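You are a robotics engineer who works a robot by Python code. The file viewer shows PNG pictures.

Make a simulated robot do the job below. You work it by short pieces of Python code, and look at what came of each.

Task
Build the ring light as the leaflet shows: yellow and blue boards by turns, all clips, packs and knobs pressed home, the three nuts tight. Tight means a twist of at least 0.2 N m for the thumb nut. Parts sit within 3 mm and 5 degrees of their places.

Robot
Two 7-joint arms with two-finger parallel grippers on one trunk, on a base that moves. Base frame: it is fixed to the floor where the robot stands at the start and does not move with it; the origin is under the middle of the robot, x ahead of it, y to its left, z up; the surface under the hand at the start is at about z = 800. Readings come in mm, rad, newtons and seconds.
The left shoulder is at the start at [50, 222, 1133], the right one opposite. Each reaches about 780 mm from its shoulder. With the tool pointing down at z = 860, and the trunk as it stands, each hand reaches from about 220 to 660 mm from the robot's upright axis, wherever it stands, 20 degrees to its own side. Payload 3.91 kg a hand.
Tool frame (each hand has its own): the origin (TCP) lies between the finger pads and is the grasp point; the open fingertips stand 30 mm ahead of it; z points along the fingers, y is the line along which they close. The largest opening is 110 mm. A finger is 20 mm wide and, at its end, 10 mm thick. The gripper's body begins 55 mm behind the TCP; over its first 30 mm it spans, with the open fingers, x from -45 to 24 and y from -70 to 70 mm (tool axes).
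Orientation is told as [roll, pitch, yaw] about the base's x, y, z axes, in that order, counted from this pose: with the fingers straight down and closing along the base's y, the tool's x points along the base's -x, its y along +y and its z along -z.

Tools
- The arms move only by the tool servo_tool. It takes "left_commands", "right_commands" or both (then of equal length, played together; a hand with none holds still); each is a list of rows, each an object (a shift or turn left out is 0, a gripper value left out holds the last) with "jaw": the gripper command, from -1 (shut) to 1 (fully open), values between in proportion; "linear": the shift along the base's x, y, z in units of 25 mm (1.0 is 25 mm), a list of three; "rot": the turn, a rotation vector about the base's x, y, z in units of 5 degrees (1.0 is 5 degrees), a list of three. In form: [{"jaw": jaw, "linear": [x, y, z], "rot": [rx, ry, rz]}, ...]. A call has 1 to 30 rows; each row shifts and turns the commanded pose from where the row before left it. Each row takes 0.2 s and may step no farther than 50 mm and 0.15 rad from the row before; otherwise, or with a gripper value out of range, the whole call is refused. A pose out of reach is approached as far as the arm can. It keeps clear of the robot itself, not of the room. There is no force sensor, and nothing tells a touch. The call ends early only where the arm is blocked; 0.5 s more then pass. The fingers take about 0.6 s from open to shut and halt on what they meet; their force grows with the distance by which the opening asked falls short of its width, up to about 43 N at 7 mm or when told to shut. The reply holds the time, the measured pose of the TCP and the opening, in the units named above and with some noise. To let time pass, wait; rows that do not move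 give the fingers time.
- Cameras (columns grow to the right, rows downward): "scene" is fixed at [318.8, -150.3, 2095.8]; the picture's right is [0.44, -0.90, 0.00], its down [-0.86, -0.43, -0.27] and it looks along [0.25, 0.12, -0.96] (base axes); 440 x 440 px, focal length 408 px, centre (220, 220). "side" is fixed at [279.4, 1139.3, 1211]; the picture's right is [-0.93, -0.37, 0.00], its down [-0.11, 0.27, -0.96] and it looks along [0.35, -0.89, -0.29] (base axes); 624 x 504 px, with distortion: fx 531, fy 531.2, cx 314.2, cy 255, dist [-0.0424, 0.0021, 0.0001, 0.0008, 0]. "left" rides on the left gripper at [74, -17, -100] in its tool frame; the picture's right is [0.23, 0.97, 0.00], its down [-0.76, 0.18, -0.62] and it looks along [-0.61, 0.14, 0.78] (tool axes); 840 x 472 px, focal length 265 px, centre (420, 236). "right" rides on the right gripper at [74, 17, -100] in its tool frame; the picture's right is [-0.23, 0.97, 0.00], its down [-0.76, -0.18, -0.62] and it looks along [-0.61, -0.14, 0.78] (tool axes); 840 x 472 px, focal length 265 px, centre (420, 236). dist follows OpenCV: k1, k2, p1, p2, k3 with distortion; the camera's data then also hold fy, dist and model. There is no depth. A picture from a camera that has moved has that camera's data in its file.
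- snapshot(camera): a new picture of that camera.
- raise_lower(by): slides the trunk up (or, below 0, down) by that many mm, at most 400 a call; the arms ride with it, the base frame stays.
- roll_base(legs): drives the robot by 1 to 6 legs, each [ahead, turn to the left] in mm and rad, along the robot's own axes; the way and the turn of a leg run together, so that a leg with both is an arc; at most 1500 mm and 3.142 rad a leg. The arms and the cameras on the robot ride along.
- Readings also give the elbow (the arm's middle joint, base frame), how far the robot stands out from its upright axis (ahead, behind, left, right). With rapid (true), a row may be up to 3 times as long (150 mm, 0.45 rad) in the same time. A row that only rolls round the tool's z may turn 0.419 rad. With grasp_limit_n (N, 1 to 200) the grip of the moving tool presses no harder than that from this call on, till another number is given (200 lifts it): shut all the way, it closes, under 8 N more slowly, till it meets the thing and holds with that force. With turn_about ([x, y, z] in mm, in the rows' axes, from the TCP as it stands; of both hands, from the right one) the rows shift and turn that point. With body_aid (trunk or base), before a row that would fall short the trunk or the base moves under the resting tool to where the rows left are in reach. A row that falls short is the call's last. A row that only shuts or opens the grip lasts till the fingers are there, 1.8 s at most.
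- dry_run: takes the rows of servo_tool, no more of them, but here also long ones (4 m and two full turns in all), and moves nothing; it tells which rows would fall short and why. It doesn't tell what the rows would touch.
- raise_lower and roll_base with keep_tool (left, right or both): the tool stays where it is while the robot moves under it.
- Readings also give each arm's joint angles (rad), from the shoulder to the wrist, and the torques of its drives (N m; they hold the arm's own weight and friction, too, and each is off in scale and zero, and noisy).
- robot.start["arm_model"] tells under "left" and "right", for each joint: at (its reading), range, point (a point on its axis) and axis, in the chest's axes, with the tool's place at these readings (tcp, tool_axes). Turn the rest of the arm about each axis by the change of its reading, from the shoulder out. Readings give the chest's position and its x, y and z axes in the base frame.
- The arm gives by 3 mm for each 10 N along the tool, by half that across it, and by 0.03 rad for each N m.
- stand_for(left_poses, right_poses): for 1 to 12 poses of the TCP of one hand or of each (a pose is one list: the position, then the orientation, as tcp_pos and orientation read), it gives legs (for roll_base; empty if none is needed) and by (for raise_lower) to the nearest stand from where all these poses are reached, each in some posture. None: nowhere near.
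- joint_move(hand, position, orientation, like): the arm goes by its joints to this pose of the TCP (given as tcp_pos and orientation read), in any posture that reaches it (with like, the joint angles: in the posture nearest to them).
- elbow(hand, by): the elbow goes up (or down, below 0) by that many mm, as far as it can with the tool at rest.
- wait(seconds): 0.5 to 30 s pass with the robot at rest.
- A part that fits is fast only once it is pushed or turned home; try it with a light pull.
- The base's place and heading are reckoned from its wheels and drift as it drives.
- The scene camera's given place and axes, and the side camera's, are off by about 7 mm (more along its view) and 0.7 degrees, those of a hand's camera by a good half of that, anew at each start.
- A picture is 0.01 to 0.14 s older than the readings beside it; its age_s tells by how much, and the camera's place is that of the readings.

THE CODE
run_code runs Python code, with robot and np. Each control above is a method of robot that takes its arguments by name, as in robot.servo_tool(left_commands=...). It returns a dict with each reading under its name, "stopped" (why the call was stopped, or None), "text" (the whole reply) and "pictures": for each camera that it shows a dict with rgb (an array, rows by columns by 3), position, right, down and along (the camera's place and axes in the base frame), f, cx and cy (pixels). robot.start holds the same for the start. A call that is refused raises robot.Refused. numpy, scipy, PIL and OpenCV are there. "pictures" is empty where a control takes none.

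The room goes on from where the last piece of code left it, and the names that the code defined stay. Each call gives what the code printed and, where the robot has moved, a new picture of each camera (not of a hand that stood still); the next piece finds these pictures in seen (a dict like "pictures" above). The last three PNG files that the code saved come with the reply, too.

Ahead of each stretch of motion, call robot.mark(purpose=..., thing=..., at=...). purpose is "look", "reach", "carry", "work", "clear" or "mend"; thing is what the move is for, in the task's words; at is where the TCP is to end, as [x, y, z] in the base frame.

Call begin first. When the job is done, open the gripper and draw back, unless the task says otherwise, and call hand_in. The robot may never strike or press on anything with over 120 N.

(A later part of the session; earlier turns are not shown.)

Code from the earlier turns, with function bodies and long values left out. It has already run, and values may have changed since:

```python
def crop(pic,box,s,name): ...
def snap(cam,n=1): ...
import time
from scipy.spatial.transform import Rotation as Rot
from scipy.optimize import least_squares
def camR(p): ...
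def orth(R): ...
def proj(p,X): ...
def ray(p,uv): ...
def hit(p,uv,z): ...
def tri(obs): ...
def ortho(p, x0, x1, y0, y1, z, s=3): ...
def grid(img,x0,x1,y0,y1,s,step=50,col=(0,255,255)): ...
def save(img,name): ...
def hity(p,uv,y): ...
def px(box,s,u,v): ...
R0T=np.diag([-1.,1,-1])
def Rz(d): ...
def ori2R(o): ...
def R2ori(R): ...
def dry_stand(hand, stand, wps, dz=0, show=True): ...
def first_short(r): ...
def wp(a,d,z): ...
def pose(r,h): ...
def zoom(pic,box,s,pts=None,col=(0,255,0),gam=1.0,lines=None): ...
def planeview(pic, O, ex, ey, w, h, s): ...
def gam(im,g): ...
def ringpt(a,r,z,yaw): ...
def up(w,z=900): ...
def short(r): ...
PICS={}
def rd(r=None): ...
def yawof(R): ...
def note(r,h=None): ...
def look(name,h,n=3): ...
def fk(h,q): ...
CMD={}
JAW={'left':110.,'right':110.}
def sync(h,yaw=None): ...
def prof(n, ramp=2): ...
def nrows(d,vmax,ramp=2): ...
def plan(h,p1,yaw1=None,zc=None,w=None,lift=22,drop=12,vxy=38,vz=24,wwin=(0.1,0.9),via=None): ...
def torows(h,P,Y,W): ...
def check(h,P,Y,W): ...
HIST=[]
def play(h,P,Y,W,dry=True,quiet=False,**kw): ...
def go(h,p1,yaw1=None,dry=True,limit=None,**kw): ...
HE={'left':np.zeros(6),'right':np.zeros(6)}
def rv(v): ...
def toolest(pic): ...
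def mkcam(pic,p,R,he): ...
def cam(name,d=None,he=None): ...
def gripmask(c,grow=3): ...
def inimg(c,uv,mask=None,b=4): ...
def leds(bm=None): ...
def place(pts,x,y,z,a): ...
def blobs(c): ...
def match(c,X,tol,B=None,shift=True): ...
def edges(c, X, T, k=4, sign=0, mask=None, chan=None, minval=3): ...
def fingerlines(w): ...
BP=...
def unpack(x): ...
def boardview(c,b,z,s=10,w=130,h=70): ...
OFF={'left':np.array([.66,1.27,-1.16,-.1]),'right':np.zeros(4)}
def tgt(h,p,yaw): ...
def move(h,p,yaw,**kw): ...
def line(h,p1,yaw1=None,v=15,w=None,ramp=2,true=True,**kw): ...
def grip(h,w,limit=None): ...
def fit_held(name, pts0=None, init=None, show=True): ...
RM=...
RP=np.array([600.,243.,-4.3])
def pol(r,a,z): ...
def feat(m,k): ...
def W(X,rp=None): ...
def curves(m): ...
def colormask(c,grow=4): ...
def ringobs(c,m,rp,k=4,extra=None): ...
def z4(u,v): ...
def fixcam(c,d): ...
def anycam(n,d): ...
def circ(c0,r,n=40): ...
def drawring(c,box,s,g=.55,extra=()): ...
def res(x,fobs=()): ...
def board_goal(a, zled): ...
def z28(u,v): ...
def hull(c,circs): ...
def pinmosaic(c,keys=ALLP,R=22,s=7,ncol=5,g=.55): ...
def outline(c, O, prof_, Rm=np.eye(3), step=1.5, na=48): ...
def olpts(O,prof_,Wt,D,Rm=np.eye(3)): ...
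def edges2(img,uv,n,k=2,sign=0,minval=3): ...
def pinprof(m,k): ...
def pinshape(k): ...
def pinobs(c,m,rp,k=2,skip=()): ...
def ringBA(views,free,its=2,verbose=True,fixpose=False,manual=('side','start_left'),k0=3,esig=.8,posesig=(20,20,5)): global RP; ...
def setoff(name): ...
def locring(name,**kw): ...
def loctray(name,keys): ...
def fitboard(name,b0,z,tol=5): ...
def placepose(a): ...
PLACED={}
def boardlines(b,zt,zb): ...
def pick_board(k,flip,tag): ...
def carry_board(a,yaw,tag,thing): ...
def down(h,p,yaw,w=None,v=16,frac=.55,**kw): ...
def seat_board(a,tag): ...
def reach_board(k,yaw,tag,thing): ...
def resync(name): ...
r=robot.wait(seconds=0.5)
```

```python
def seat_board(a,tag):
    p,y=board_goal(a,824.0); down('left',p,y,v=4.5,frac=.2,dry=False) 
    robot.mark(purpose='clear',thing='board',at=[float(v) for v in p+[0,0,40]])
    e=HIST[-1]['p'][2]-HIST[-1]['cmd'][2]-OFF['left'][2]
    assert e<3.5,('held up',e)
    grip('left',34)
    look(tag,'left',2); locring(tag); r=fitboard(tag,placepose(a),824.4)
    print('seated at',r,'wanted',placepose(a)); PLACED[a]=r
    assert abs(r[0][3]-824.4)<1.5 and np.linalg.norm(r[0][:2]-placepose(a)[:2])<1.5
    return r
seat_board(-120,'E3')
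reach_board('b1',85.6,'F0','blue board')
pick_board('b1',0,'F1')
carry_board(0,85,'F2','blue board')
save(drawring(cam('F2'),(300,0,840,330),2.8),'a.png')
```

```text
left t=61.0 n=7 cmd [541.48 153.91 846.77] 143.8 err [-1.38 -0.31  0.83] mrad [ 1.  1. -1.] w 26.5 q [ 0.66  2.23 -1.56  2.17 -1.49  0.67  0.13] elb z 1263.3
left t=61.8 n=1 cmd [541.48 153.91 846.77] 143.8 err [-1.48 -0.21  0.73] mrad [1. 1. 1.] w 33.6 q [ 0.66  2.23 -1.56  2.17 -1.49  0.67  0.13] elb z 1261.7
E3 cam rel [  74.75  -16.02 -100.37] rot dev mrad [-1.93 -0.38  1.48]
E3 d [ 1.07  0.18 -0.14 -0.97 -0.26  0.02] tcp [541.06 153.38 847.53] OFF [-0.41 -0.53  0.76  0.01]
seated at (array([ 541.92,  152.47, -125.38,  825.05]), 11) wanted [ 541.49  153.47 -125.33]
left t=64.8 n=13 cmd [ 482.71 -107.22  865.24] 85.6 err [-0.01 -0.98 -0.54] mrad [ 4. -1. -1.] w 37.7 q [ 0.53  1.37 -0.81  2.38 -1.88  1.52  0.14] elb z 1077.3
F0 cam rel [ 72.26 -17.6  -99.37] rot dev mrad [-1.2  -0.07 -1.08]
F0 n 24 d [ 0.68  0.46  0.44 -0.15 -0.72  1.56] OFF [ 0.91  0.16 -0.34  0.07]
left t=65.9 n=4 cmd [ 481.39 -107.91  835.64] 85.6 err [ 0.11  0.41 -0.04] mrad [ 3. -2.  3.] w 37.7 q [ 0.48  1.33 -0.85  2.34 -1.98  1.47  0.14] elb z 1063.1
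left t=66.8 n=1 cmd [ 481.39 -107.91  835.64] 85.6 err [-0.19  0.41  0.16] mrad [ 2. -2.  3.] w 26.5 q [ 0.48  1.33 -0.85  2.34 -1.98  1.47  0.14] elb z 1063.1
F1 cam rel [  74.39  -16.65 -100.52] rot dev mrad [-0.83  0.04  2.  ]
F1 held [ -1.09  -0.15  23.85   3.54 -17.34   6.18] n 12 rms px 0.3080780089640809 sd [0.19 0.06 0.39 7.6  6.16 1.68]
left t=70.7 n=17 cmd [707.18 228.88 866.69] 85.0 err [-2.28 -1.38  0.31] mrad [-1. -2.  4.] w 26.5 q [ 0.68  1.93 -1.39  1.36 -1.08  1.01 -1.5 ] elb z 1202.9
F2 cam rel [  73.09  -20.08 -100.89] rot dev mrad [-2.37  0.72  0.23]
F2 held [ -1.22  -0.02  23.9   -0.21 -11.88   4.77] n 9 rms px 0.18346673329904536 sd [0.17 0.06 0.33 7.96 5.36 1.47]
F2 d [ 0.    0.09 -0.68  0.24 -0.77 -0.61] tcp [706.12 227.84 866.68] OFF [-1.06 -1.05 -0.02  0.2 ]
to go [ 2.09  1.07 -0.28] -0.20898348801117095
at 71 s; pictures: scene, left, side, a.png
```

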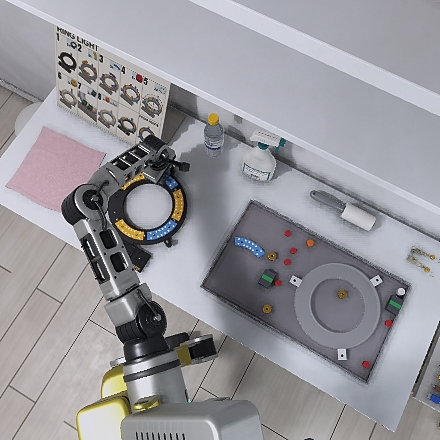

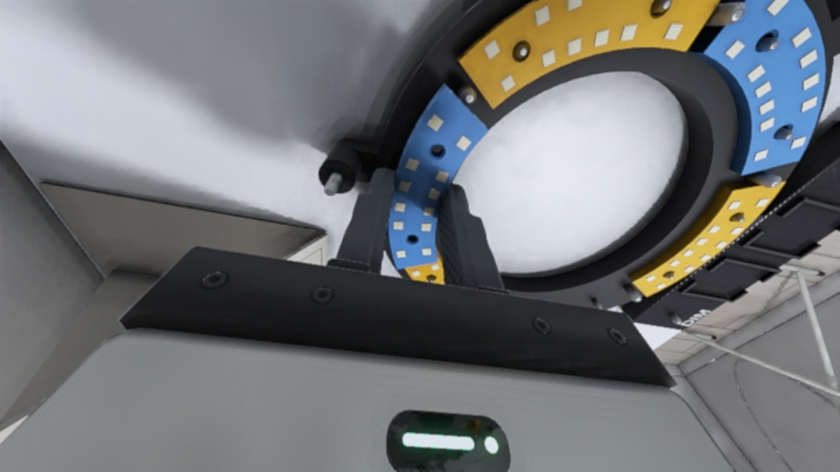

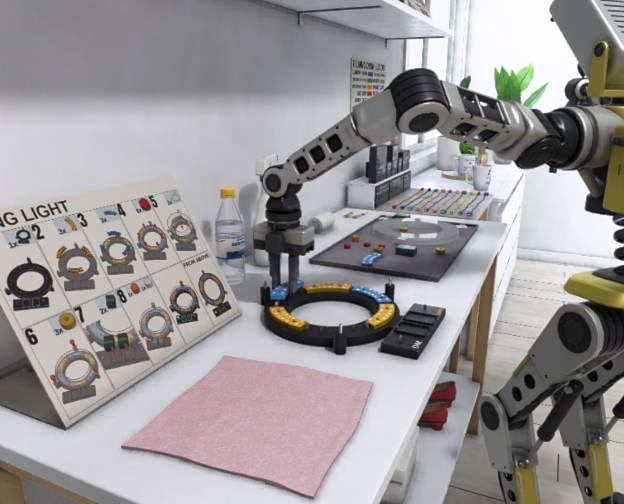

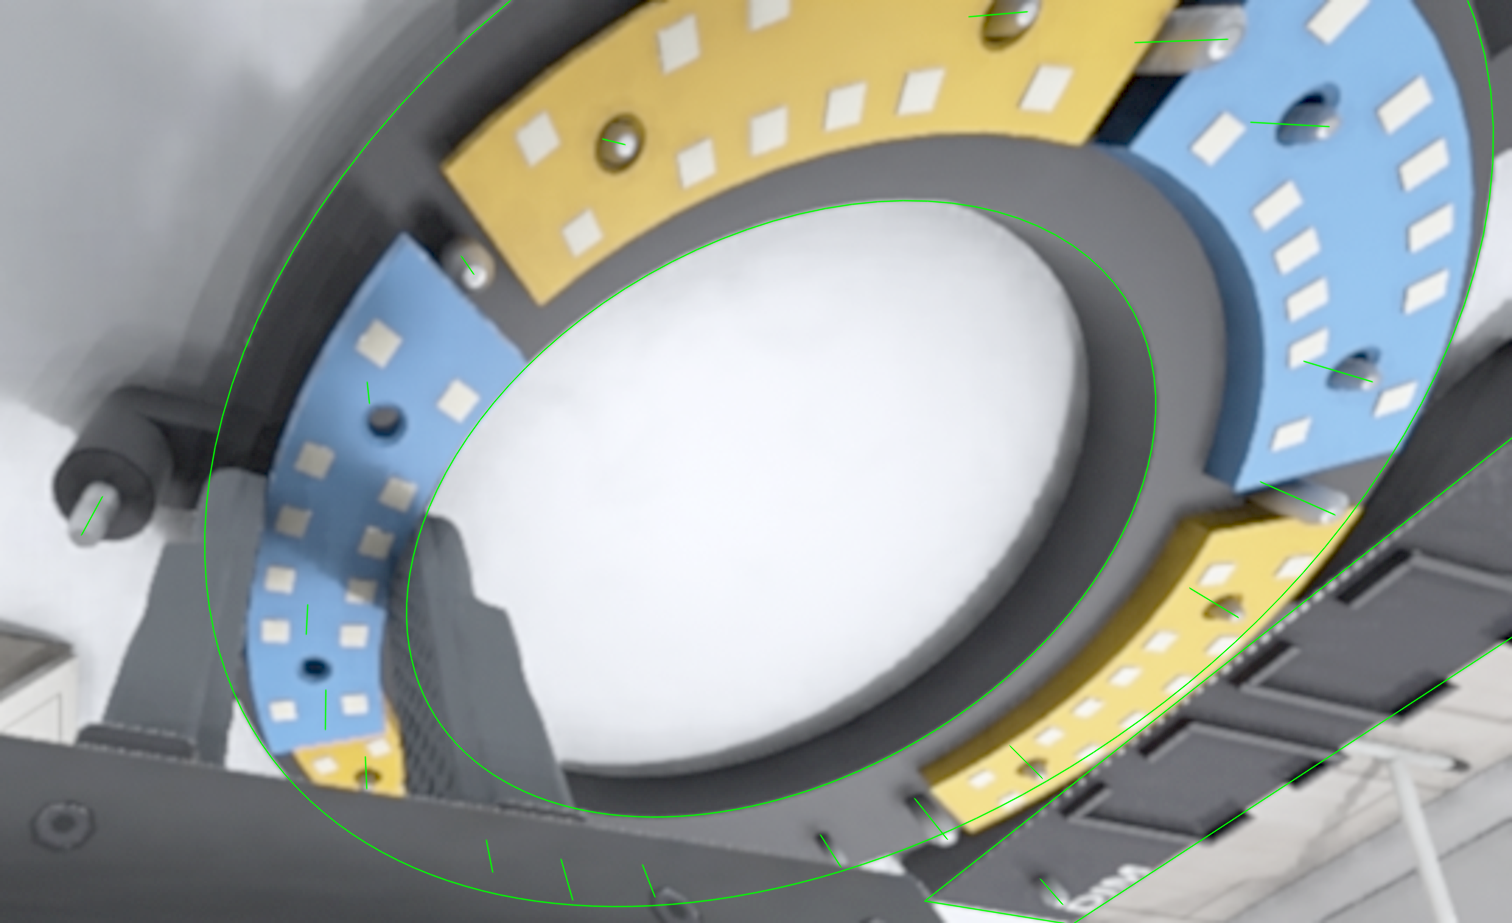

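```python
seat_board(0,'F3')
reach_board('b2',85.6,'G0','blue board')
BP0=dict(BP)
pick_board('b2',0,'G1')
carry_board(120,205,'G2','blue board')
save(drawring(cam('G2'),(300,0,840,330),2.8),'a.png')
save(PICS['G0']['rgb'],'b.png')
```

```text
left t=72.4 n=7 cmd [709.27 229.95 847.91] 84.7 err [-1.37  0.05  0.59] mrad [-2. -1. -0.] w 26.5 q [ 0.67  1.89 -1.42  1.32 -1.07  0.97 -1.52] elb z 1190.9
left t=73.0 n=1 cmd [709.27 229.95 847.91] 84.7 err [-1.37  0.15  0.59] mrad [-2. -1. -0.] w 33.8 q [ 0.67  1.89 -1.42  1.32 -1.07  0.97 -1.52] elb z 1190.9
F3 cam rel [  75.14  -17.34 -100.43] rot dev mrad [ 0.65 -2.43  1.83]
F3 d [ 0.05 -0.75 -0.9   0.48 -1.44 -0.47] tcp [708.09 228.93 847.81] OFF [-1.18 -1.02 -0.11 -0.09]
seated at (array([708.37, 229.6 ,  -5.57, 824.63]), 11) wanted [708.32 230.12  -5.32]
left t=76.4 n=14 cmd [ 624.76 -117.65  866.11] 85.7 err [-1.36 -0.95 -0.01] mrad [-1. -5. -1.] w 37.6 q [ 0.71  1.3  -0.82  1.87 -1.8   1.54 -0.31] elb z 1066.7
G0 cam rel [ 71.97 -18.09 -99.34] rot dev mrad [ 1.33 -1.54 -1.45]
G0 n 12 d [ 0.06 -0.01 -0.14 -0.13  0.11 -1.89] OFF [-0.8  -0.16 -0.39 -0.1 ]
left t=77.4 n=4 cmd [ 624.38 -118.51  835.69] 85.6 err [-1.58 -1.99  0.81] mrad [-1. -5.  0.] w 37.9 q [ 0.66  1.27 -0.85  1.83 -1.84  1.47 -0.32] elb z 1058.7
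left t=78.3 n=1 cmd [ 624.38 -118.51  835.69] 85.6 err [-1.78 -1.99  0.91] mrad [-1. -5.  0.] w 26.6 q [ 0.66  1.27 -0.85  1.84 -1.84  1.47 -0.32] elb z 1060.0
G1 cam rel [ 71.54 -17.16 -99.54] rot dev mrad [-0.3  -0.69 -0.39]
G1 held [-0.73 -0.22 23.41  0.48 -8.84  5.84] n 11 rms px 0.2398988960466326 sd [0.15 0.07 0.33 7.5  5.31 1.32]
left t=82.9 n=21 cmd [560.07 336.56 866.3 ] 205.1 err [ 0.03 -1.06  0.3 ] mrad [ 2. -0. -3.] w 26.6 q [ 0.84  2.32 -1.86  1.64 -0.96  0.78  0.27] elb z 1251.4
G2 cam rel [ 74.07 -16.95 -99.29] rot dev mrad [-1.09 -2.64  1.44]
G2 held [-0.44 -0.46 22.96 -9.94 -4.93  6.01] n 10 rms px 0.15239108585323005 sd [0.16 0.07 0.34 8.16 5.39 1.39]
G2 d [ 0.43  0.34 -0.08  0.3   0.23 -0.85] tcp [560.51 335.81 866.28] OFF [ 0.44 -0.74 -0.02 -0.24]
to go [-1.39  0.24 -0.82] 0.150767073107545
at 83 s; pictures: scene, left, side, a.png, b.png
```

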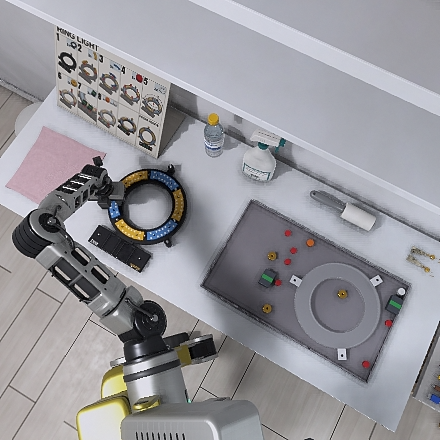

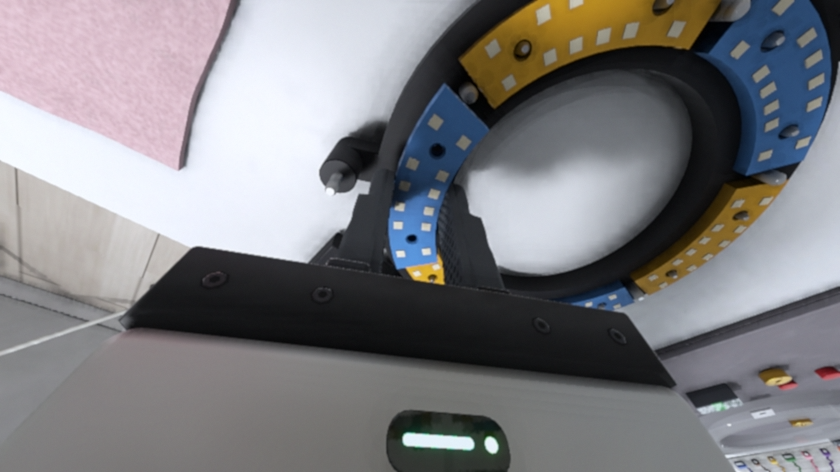

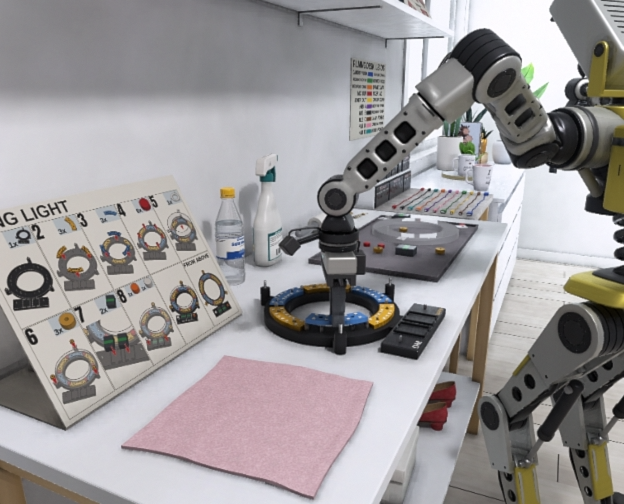

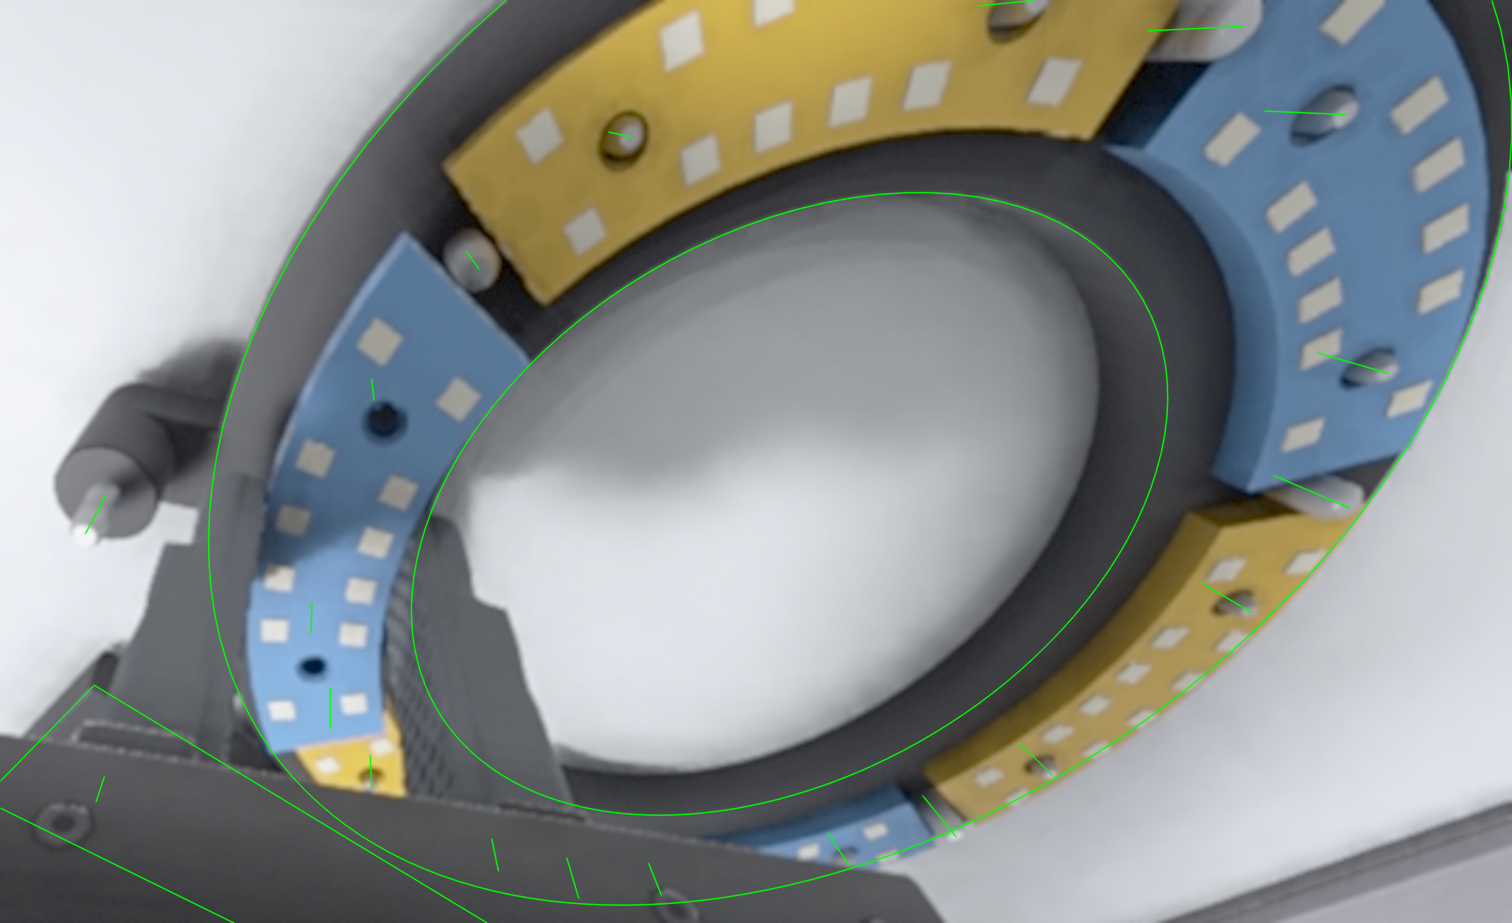

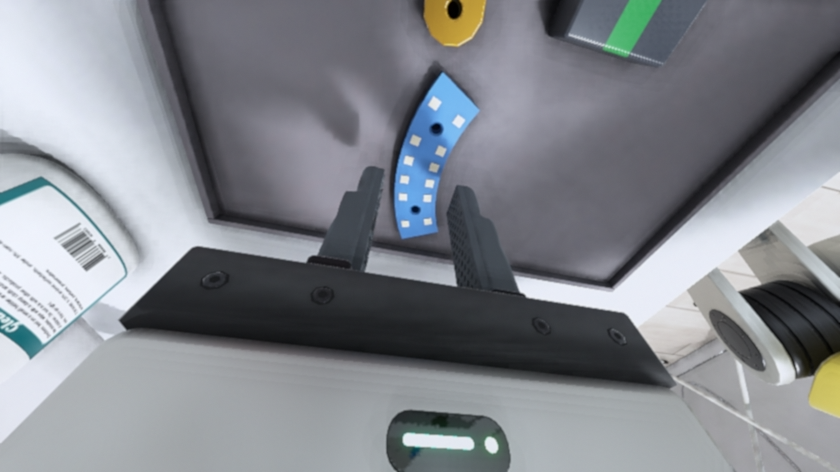

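```python
seat_board(120,'G3')
save(np.vstack([PICS['E0']['rgb'],PICS['E1']['rgb']]),'a.png')
b=(420,760,-330,-160)
save(np.hstack([grid(ortho(cam(n),*b,814,3),*b,3,step=25) for n in ['A0','A1','E0']]),'b.png')
```

```text
left t=84.6 n=7 cmd [558.68 336.8  846.98] 205.3 err [-0.58 -0.8   1.02] mrad [ 2. -0. -5.] w 26.6 q [ 0.85  2.28 -1.91  1.63 -0.96  0.73  0.26] elb z 1245.9
left t=85.2 n=1 cmd [558.68 336.8  846.98] 205.3 err [-1.88 -0.5   0.32] mrad [ 0. -1. -5.] w 33.7 q [ 0.86  2.28 -1.91  1.63 -0.96  0.73  0.26] elb z 1243.9
G3 cam rel [  73.59  -16.65 -101.53] rot dev mrad [-0.14 -1.01  1.69]
G3 d [ 1.23  0.73 -0.57  0.69 -0.   -1.41] tcp [557.9  336.85 847.35] OFF [-0.77  0.05  0.37 -0.43]
seated at (array([558.06, 336.04, 114.52, 824.79]), 12) wanted [558.52 336.27 114.68]
at 85 s; pictures: scene, left, side, a.png, b.png
```

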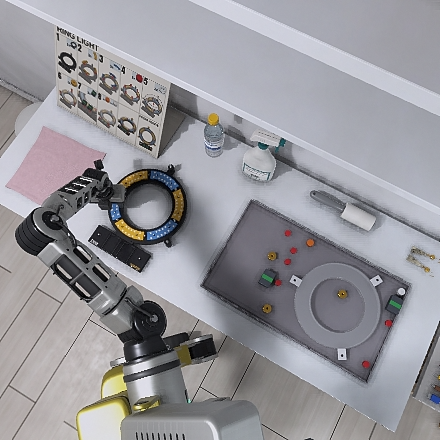

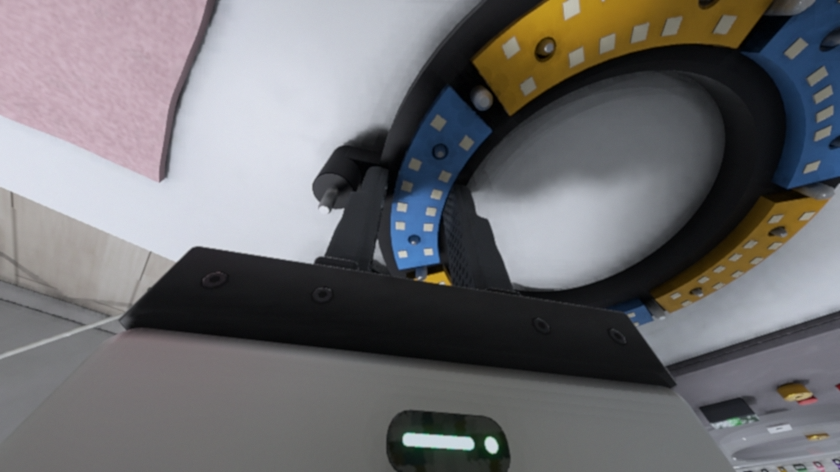

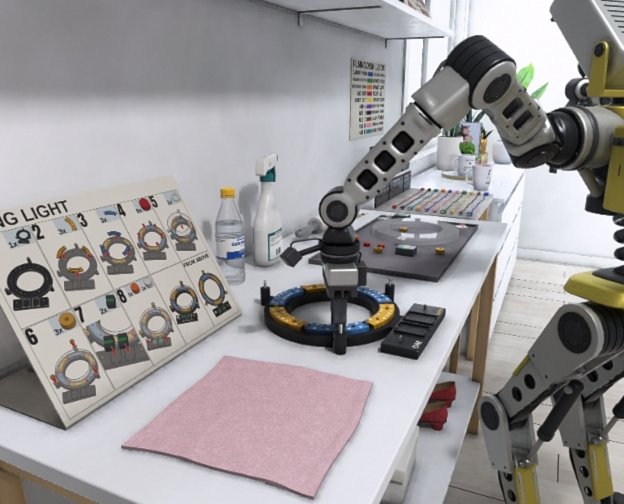

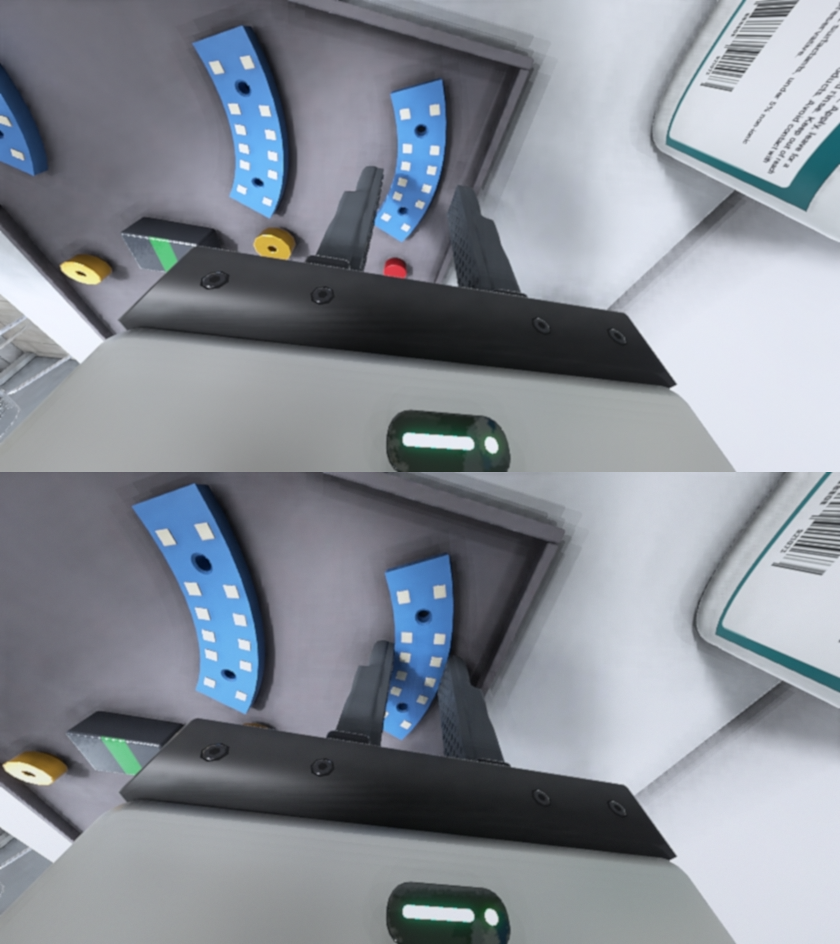

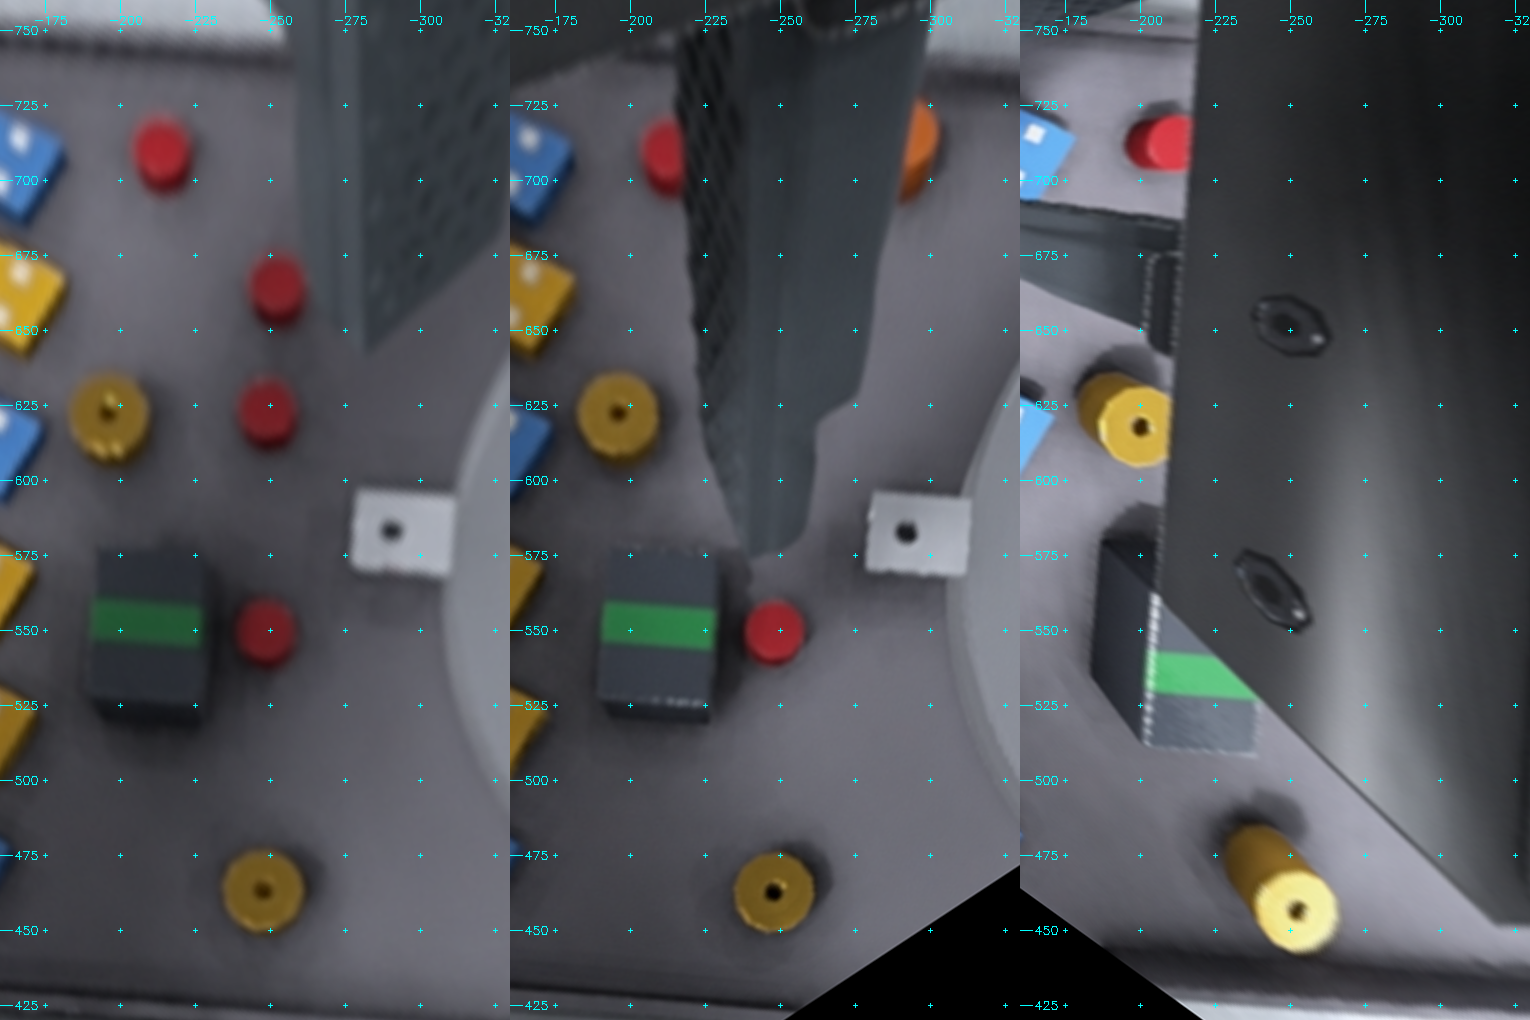

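```python
from scipy.sparse import lil_matrix
ANG=[-60,60,180,-120,0,120]
RB={a:np.zeros(3) for a in ANG}   # board offsets in the ring frame (x,y,deg)
ZL=824.5
def ringleds(a,rb=None,zl=None,rp=None):
    rb=RB[a] if rb is None else rb; p=pol(106,a,0)
    return W(place(leds(),p[0]+rb[0],p[1]+rb[1],ZL if zl is None else zl,a+rb[2]),rp)
VIEWS={'B0':[],'B1':[],'B2':[],'B3':ANG[:1],'C2':ANG[:1],'C3':ANG[:2],'D2':ANG[:2],'D3':ANG[:3],'E2':ANG[:3],'E3':ANG[:4],'F2':ANG[:4],'F3':ANG[:5],'G2':ANG[:5],'G3':ANG}
keys=['z','rin','rout','hp','hc','rs','zp','zs','px0','px1','pw','pz','kx','ky','kz']
vn=list(VIEWS); x=np.r_[HE['left'],RP,ZL,[RM[k] for k in keys],np.zeros(18),np.concatenate([PICS[n]['d'] for n in vn])]; x0=x.copy(); ng=10+len(keys)+18
def un(x):
    m=dict(RM); m.update(zip(keys,x[10:10+len(keys)])); o=10+len(keys)
    return x[:6],x[6:9],x[9],m,{a:x[o+3*i:o+3*i+3] for i,a in enumerate(ANG)},{n:x[ng+6*i:ng+6*i+6] for i,n in enumerate(vn)}
def gather(x,tol):
    he,rp,zl,m,rb,ds=un(x); O={}
    for n in vn:
        c=cam(n,ds[n],he); B=blobs(c)
        O[n]=([(a,)+match(c,ringleds(a,rb[a],zl,rp),tol,B,False) for a in VIEWS[n]],ringobs(c,m,rp,2),pinobs(c,m,rp,2))
    return O
def fview(x,n,O,U=None):
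    he,rp,zl,m,rb,ds=U or un(x); c=cam(n,ds[n],he); r=[]; L,E,Q=O[n]
    for a,i,uv in L:
        if len(i): r.append(((proj(c,ringleds(a,rb[a],zl,rp)[i])-uv)/.3).ravel())
    i,uv,nn=E
    if len(i): r.append(((proj(c,W(curves(m)[0][i],rp))-uv)*nn).sum(1)/1.)
    for key,Wt,D,e,N in Q:
        Oo,pr=pinprof(m,key); r.append(((proj(c,olpts(W(Oo,rp),pr,Wt,D))-e)*N).sum(1)/.8)
    r.append(np.repeat(ds[n]/[.6,.6,.6,1.5,1.5,1.5],16)/4); return np.concatenate(r)
def fall(x,O):
    U=un(x); pri=np.r_[(x-x0)[:6]/[.25,.25,.4,1.2,1.2,2],(x-x0)[10:10+len(keys)]/.5,x[10+len(keys):ng]/np.tile([.5,.5,.5],6)]
    return np.concatenate([fview(x,n,O,U) for n in vn]+[np.repeat(pri,16)/4])
t=time.time()
for it in range(2):
    O=gather(x,2.5 if it==0 else 1.3); sizes=[len(fview(x,n,O)) for n in vn]; N=len(fall(x,O)); S=lil_matrix((N,len(x)),dtype=int); S[:,:ng]=1; o=0
    for i,sz in enumerate(sizes): S[o:o+sz,ng+6*i:ng+6*i+6]=1; o+=sz
    from scipy.optimize._numdiff import approx_derivative,group_columns
    grp=group_columns(S); J=lambda x,O: approx_derivative(lambda y:fall(y,O),x,method='2-point',abs_step=1e-4,sparsity=(S,grp)).toarray()
    s=least_squares(fall,x,jac=J,loss='cauchy',args=(O,),max_nfev=12); x=s.x
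he,rp,zl,m,rb,ds=un(x); print(time.time()-t,'he',he,'rp',rp,zl,{k:round(float(m[k]),2) for k in keys},rb,ds,np.sqrt(np.mean(s.fun**2)))
HE['left']=he.copy(); RP=rp.copy(); ZL=zl; RM.update(m); RB={a:v.copy() for a,v in rb.items()}
for n in vn: PICS[n]['d']=ds[n].copy()
print(setoff('G3'))
```

```text
53.314457416534424 he [-3.14  1.23  0.83 -2.93  1.07 -3.27] rp [602.35 239.65  -5.23] 825.2697850125269 {'z': 816.34, 'rin': 82.08, 'rout': 129.94, 'hp': 12.35, 'hc': 15.39, 'rs': 148.36, 'zp': 834.34, 'zs': 849.49, 'px0': -134.65, 'px1': -197.48, 'pw': 99.13, 'pz': 814.91, 'kx': -162.31, 'ky': 77.79, 'kz': 825.79} {-60: array([-0.5 ,  0.03, -0.08]), 60: array([-0.32, -0.62, -0.04]), 180: array([ 0.12, -0.1 ,  0.11]), -120: array([ 0.53, -1.16, -0.02]), 0: array([ 0.36, -0.96, -0.13]), 120: array([-0.4 , -0.19, -0.14])} {'B0': array([ 0.11,  0.47, -0.36,  1.62, -1.01,  1.77]), 'B1': array([-0.18, -0.3 ,  1.18, -0.1 ,  1.08,  0.07]), 'B2': array([ 0.39,  0.28, -0.2 , -0.84,  0.52,  0.06]), 'B3': array([-0.24,  0.19, -0.12,  0.17, -0.08,  0.67]), 'C2': array([ 0.27, -0.42,  0.55, -1.42, -0.09, -0.11]), 'C3': array([-0.08, -0.44, -0.38,  0.39,  0.75, -0.33]), 'D2': array([-0.01, -0.06, -0.26,  0.44,  1.11, -0.74]), 'D3': array([-0.39,  0.49, -0.13,  0.61,  0.21, -0.43]), 'E2': array([ 0.12,  0.06,  0.21,  0.2 , -0.16, -0.91]), 'E3': array([ 0.48, -0.1 ,  0.09,  0.38,  0.02,  0.49]), 'F2': array([-0.13,  0.27, -0.32, -0.07,  0.03,  0.25]), 'F3': array([-0.08, -0.59, -0.59, -0.04,  0.09,  0.17]), 'G2': array([-0.53, -0.14,  0.45,  0.2 ,  0.22,  0.11]), 'G3': array([ 0.28,  0.27, -0.11,  0.41,  0.33, -0.65])} 0.4735779781525165
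[-1.72 -0.42  0.84 -0.38]
at 85 s; pictures: none, as the robot has not moved
```

```python
def chan(c,kind):
    a=c['rgb'].astype(np.float32); s=a.sum(2)+40
    if kind=='red': return 300*(a[...,0]-(a[...,1]+a[...,2])/2)/s
    if kind=='yellow': return 300*((a[...,0]+a[...,1])/2-a[...,2])/s
    if kind=='gray': return a.mean(2)
def cylprof(r,z0,z1,ch=.5): return [(r,z0),(r,z1-ch),(r-ch,z1)]
def fitcyl(cs,x,kind,sig,k0=4,its=3,Rm=np.eye(3),O=np.zeros(3),grow=1,minval=5,extra=None):
    # x=[cx,cy,r,z0,h] in the frame (O,Rm); sig = prior sigmas
    x=np.array(x,float); x0=x.copy(); G=[chan(c,kind) for c in cs]; M=[gripmask(c,grow) for c in cs]
    def geo(x): return O+Rm@[x[0],x[1],0],cylprof(x[2],x[3],x[3]+x[4])
    for it in range(its):
        ob=[]
        for c,g,m in zip(cs,G,M):
            o,pr=geo(x); Wt,D,N=outline(c,o,pr,Rm,step=1.2); uv=proj(c,olpts(o,pr,Wt,D,Rm)); ok,e,b=edges2(g,uv,N,k0 if it==0 else 2,-1,minval); ok&=inimg(c,uv,m,3)
            if extra is not None: ok&=extra(c,uv)
            if ok.sum()>3: ob.append((c,Wt[ok],D[ok],e[ok],N[ok]))
        def f(x):
            o,pr=geo(x); return np.concatenate([((proj(c,olpts(o,pr,Wt,D,Rm))-e)*N).sum(1)/.5 for c,Wt,D,e,N in ob]+[np.repeat((x-x0)/sig,16)/4])
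        s=least_squares(f,x,loss='cauchy'); x=s.x
    sd=np.sqrt(np.diag(np.linalg.inv(s.jac.T@s.jac)))
    return x,sd,[len(o[1]) for o in ob]
def cyllines(c,x,Rm=np.eye(3),O=np.zeros(3)):
    cc=[O+circ([x[0],x[1],z],x[2])@Rm.T for z in (x[3],x[3]+x[4])]; return [hull(c,cc),proj(c,cc[1])]
def showcyl(c,x,R=30,s=7,g=.7,**kw):
    L=cyllines(c,x,**kw); u=L[0].mean(0).astype(int); return zoom(c,(u[0]-R,u[1]-R,u[0]+R,u[1]+R),s,gam=g,lines=L)
ZF=803.7
CL={'c1':[711.5,-214],'c2':[665,-252],'c3':[623,-249],'c4':[549.5,-248],'c5':[580,-603],'c6':[438,-582]}
for k,vs in [('c1',['A0','E0','A1']),('c2',['A0']),('c3',['A0']),('c4',['A0','A1']),('c5',['A0']),('c6',['A0'])]:
    x,sd,n=fitcyl([cam(v) for v in vs],CL[k]+[9,ZF,10],'red',[5,5,1,.5,2 if k=='c1' else .5]); print(k,x,sd,n); CL[k]=list(x[:2])
robot.mark(purpose='reach',thing='clip',at=[CL['c1'][0],CL['c1'][1],836.])
move('left',CL['c1']+[862],175,zc=895,lift=40,drop=0)
look('H0','left',3); setoff('H0')
c=cam('H0'); x,sd,n=fitcyl([c],CL['c1']+[9,ZF,10],'red',[3,3,1,.3,2]); print(x,sd,n)
save(showcyl(c,x,40,8),'a.png')
```

```text
c1 [ 712.12 -212.77    8.61  804.44    7.11] [0.14 0.21 0.16 0.26 0.61] [27, 38, 15]
c2 [ 666.11 -251.43    7.97  803.7     9.71] [0.57 0.35 0.28 0.5  0.5 ] [23]
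c3 [ 624.42 -248.32    8.48  803.7     9.61] [0.51 0.28 0.23 0.5  0.51] [30]
c4 [ 550.64 -247.72    9.33  803.93    9.22] [0.31 0.18 0.16 0.5  0.58] [35, 51]
c5 [ 582.45 -601.88    8.09  803.7     9.78] [0.52 0.7  0.34 0.5  0.49] [23]
c6 [ 440.07 -579.85    8.29  803.68    9.68] [0.31 0.53 0.24 0.5  0.49] [28]
left t=89.8 n=21 cmd [ 713.84 -212.35  861.16] 175.4 err [-2.44 -1.35  0.14] mrad [ 4. -0. -6.] w 33.7 q [ 0.9   0.78 -0.65  1.22 -2.15  1.76  0.93] elb z 1009.2
H0 cam rel [  74.49  -16.51 -100.83] rot dev mrad [-1.54 -0.06  0.67]
[ 710.82 -215.12    9.49  803.71    7.78] [0.23 0.09 0.13 0.3  0.6 ] [85]
at 90 s; pictures: scene, left, side, a.png
```

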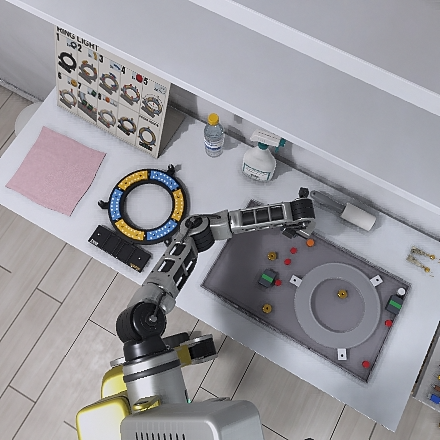

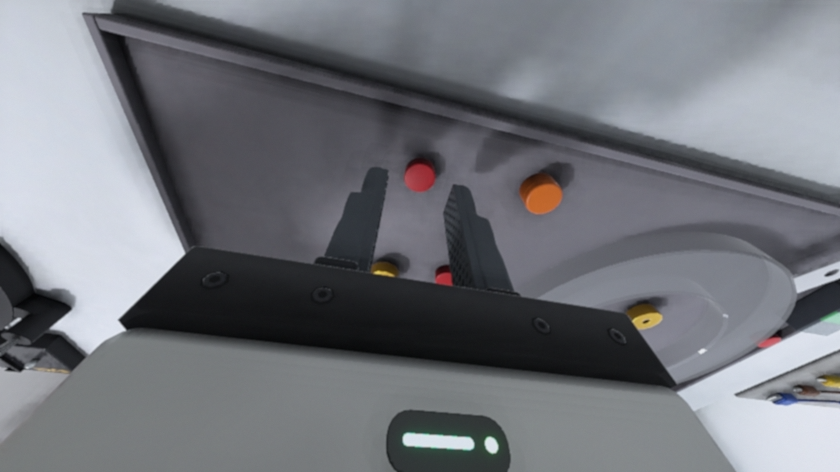

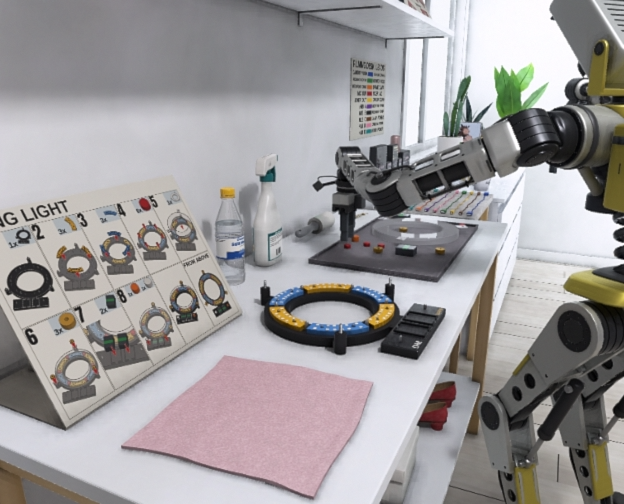

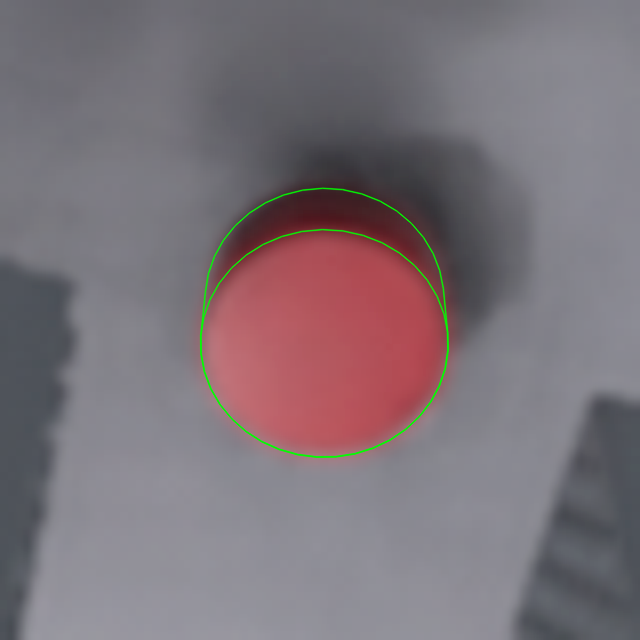

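```python
def chan(c,kind):
    a=c['rgb'].astype(np.float32); s=a.sum(2)+40
    if kind=='red': return 300*(a[...,0]-(a[...,1]+a[...,2])/2)/s
    if kind=='redraw': return a[...,0]-(a[...,1]+a[...,2])/2
    if kind=='yellow': return 300*((a[...,0]+a[...,1])/2-a[...,2])/s
    if kind=='yellowraw': return (a[...,0]+a[...,1])/2-a[...,2]
    if kind=='redonly': return np.minimum(a[...,0]-a[...,1],60+a[...,0]-2*a[...,1]+a[...,2])
    if kind=='gray': return a.mean(2)
    if kind=='rgb': return a
def fitdisc(cs,x,kind,sig,k0=4,its=3,Rm=np.eye(3),O=np.zeros(3),grow=0,minval=4,sign=-1,usemask=True,sel=None):
    # x=[cx,cy,z,r] of a circle in the frame (O,Rm)
    x=np.array(x,float); x0=x.copy(); G=[chan(c,kind) for c in cs]; M=[gripmask(c,grow) if usemask and 'w' in c else None for c in cs]
    a=np.radians(np.arange(0,360,5.)); U=np.stack([np.cos(a),np.sin(a),0*a],1)
    pts=lambda x: O+(x[:3]+x[3]*U)@Rm.T
    for it in range(its):
        ob=[]
        for c,g,m in zip(cs,G,M):
            uv=proj(c,pts(x)); t=np.roll(uv,-1,0)-np.roll(uv,1,0); N=np.stack([t[:,1],-t[:,0]],1); N/=np.linalg.norm(N,axis=1)[:,None]
            if (N*(uv-uv.mean(0))).sum()<0: N=-N
            ok,e,b=edges2(g,uv,N,k0 if it==0 else 2,sign,minval); ok&=inimg(c,uv,m,3)
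            if sel is not None: ok&=sel(np.degrees(a))
            if ok.sum()>3: ob.append((c,np.where(ok)[0],e[ok],N[ok]))
        s=least_squares(lambda x: np.concatenate([((proj(c,pts(x)[i])-e)*N).sum(1)/.5 for c,i,e,N in ob]+[np.repeat((x-x0)/sig,16)/4]),x,loss='cauchy'); x=s.x
    return x,np.sqrt(np.diag(np.linalg.inv(s.jac.T@s.jac))),[len(o[1]) for o in ob]
def showdisc(c,x,R=30,s=7,g=.7,Rm=np.eye(3),O=np.zeros(3),extra=()):
    L=[proj(c,O+circ(x[:3],x[3])@Rm.T)]+[proj(c,e) for e in extra]; u=L[0].mean(0).astype(int); return zoom(c,(u[0]-R,u[1]-R,u[0]+R,u[1]+R),s,gam=g,lines=L)
x,sd,n=fitdisc([cam('H0')],[711,-215,812.7,9.3],'redraw',[3,3,.01,1]); print(x,sd,n)
down('left',[x[0],x[1],835.7],175,v=12)
look('H1','left',2)
grip('left',0,limit=200)
look('H2','left',3)
for n in ('H1','H2'):
    c=cam(n); print(n,c['tcp'],fitdisc([c],x,'redraw',[3,3,.01,1]))
print(fitdisc([cam(v) for v in ('H0','H1','E0','A0')],x,'redraw',[3,3,3,1]))
save(np.hstack([showdisc(cam(n),x,45,5) for n in ('H1','H2','E0')]),'a.png')
save(zoom(snap('side',4),(320,200,440,280),10),'b.png')
```

```text
[ 711.53 -215.05  812.7     9.41] [0.06 0.06 0.01 0.04] [72]
left t=90.9 n=4 cmd [ 713.8  -213.47  835.23] 175.4 err [-1.4  -2.13  0.87] mrad [ 2. -2. -6.] w 33.7 q [ 0.86  0.76 -0.66  1.19 -2.17  1.7   0.92] elb z 1000.4
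H1 cam rel [  74.77  -18.82 -100.11] rot dev mrad [-1.18 -2.38  0.2 ]
left t=91.5 n=1 cmd [ 713.8  -213.47  835.23] 175.4 err [-3.1   0.67  0.77] mrad [-0. -2. -5.] w 17.9 q [ 0.86  0.77 -0.66  1.19 -2.17  1.7   0.92] elb z 1001.9
H2 cam rel [  76.02  -15.84 -100.25] rot dev mrad [ 1.02 -1.17  0.93]
H1 [ 712.72 -214.92  836.19] (array([ 712.21, -214.63,  812.7 ,    9.31]), array([0.06, 0.05, 0.01, 0.04]), [72])
H2 [ 711.44 -213.3   836.11] (array([ 710.82, -213.25,  812.7 ,    9.44]), array([0.07, 0.12, 0.01, 0.06]), [39])
(array([ 711.27, -214.8 ,  811.28,    9.46]), array([0.14, 0.06, 0.23, 0.04]), [72, 72, 42, 72])
at 92 s; pictures: scene, left, side, a.png, b.png
```

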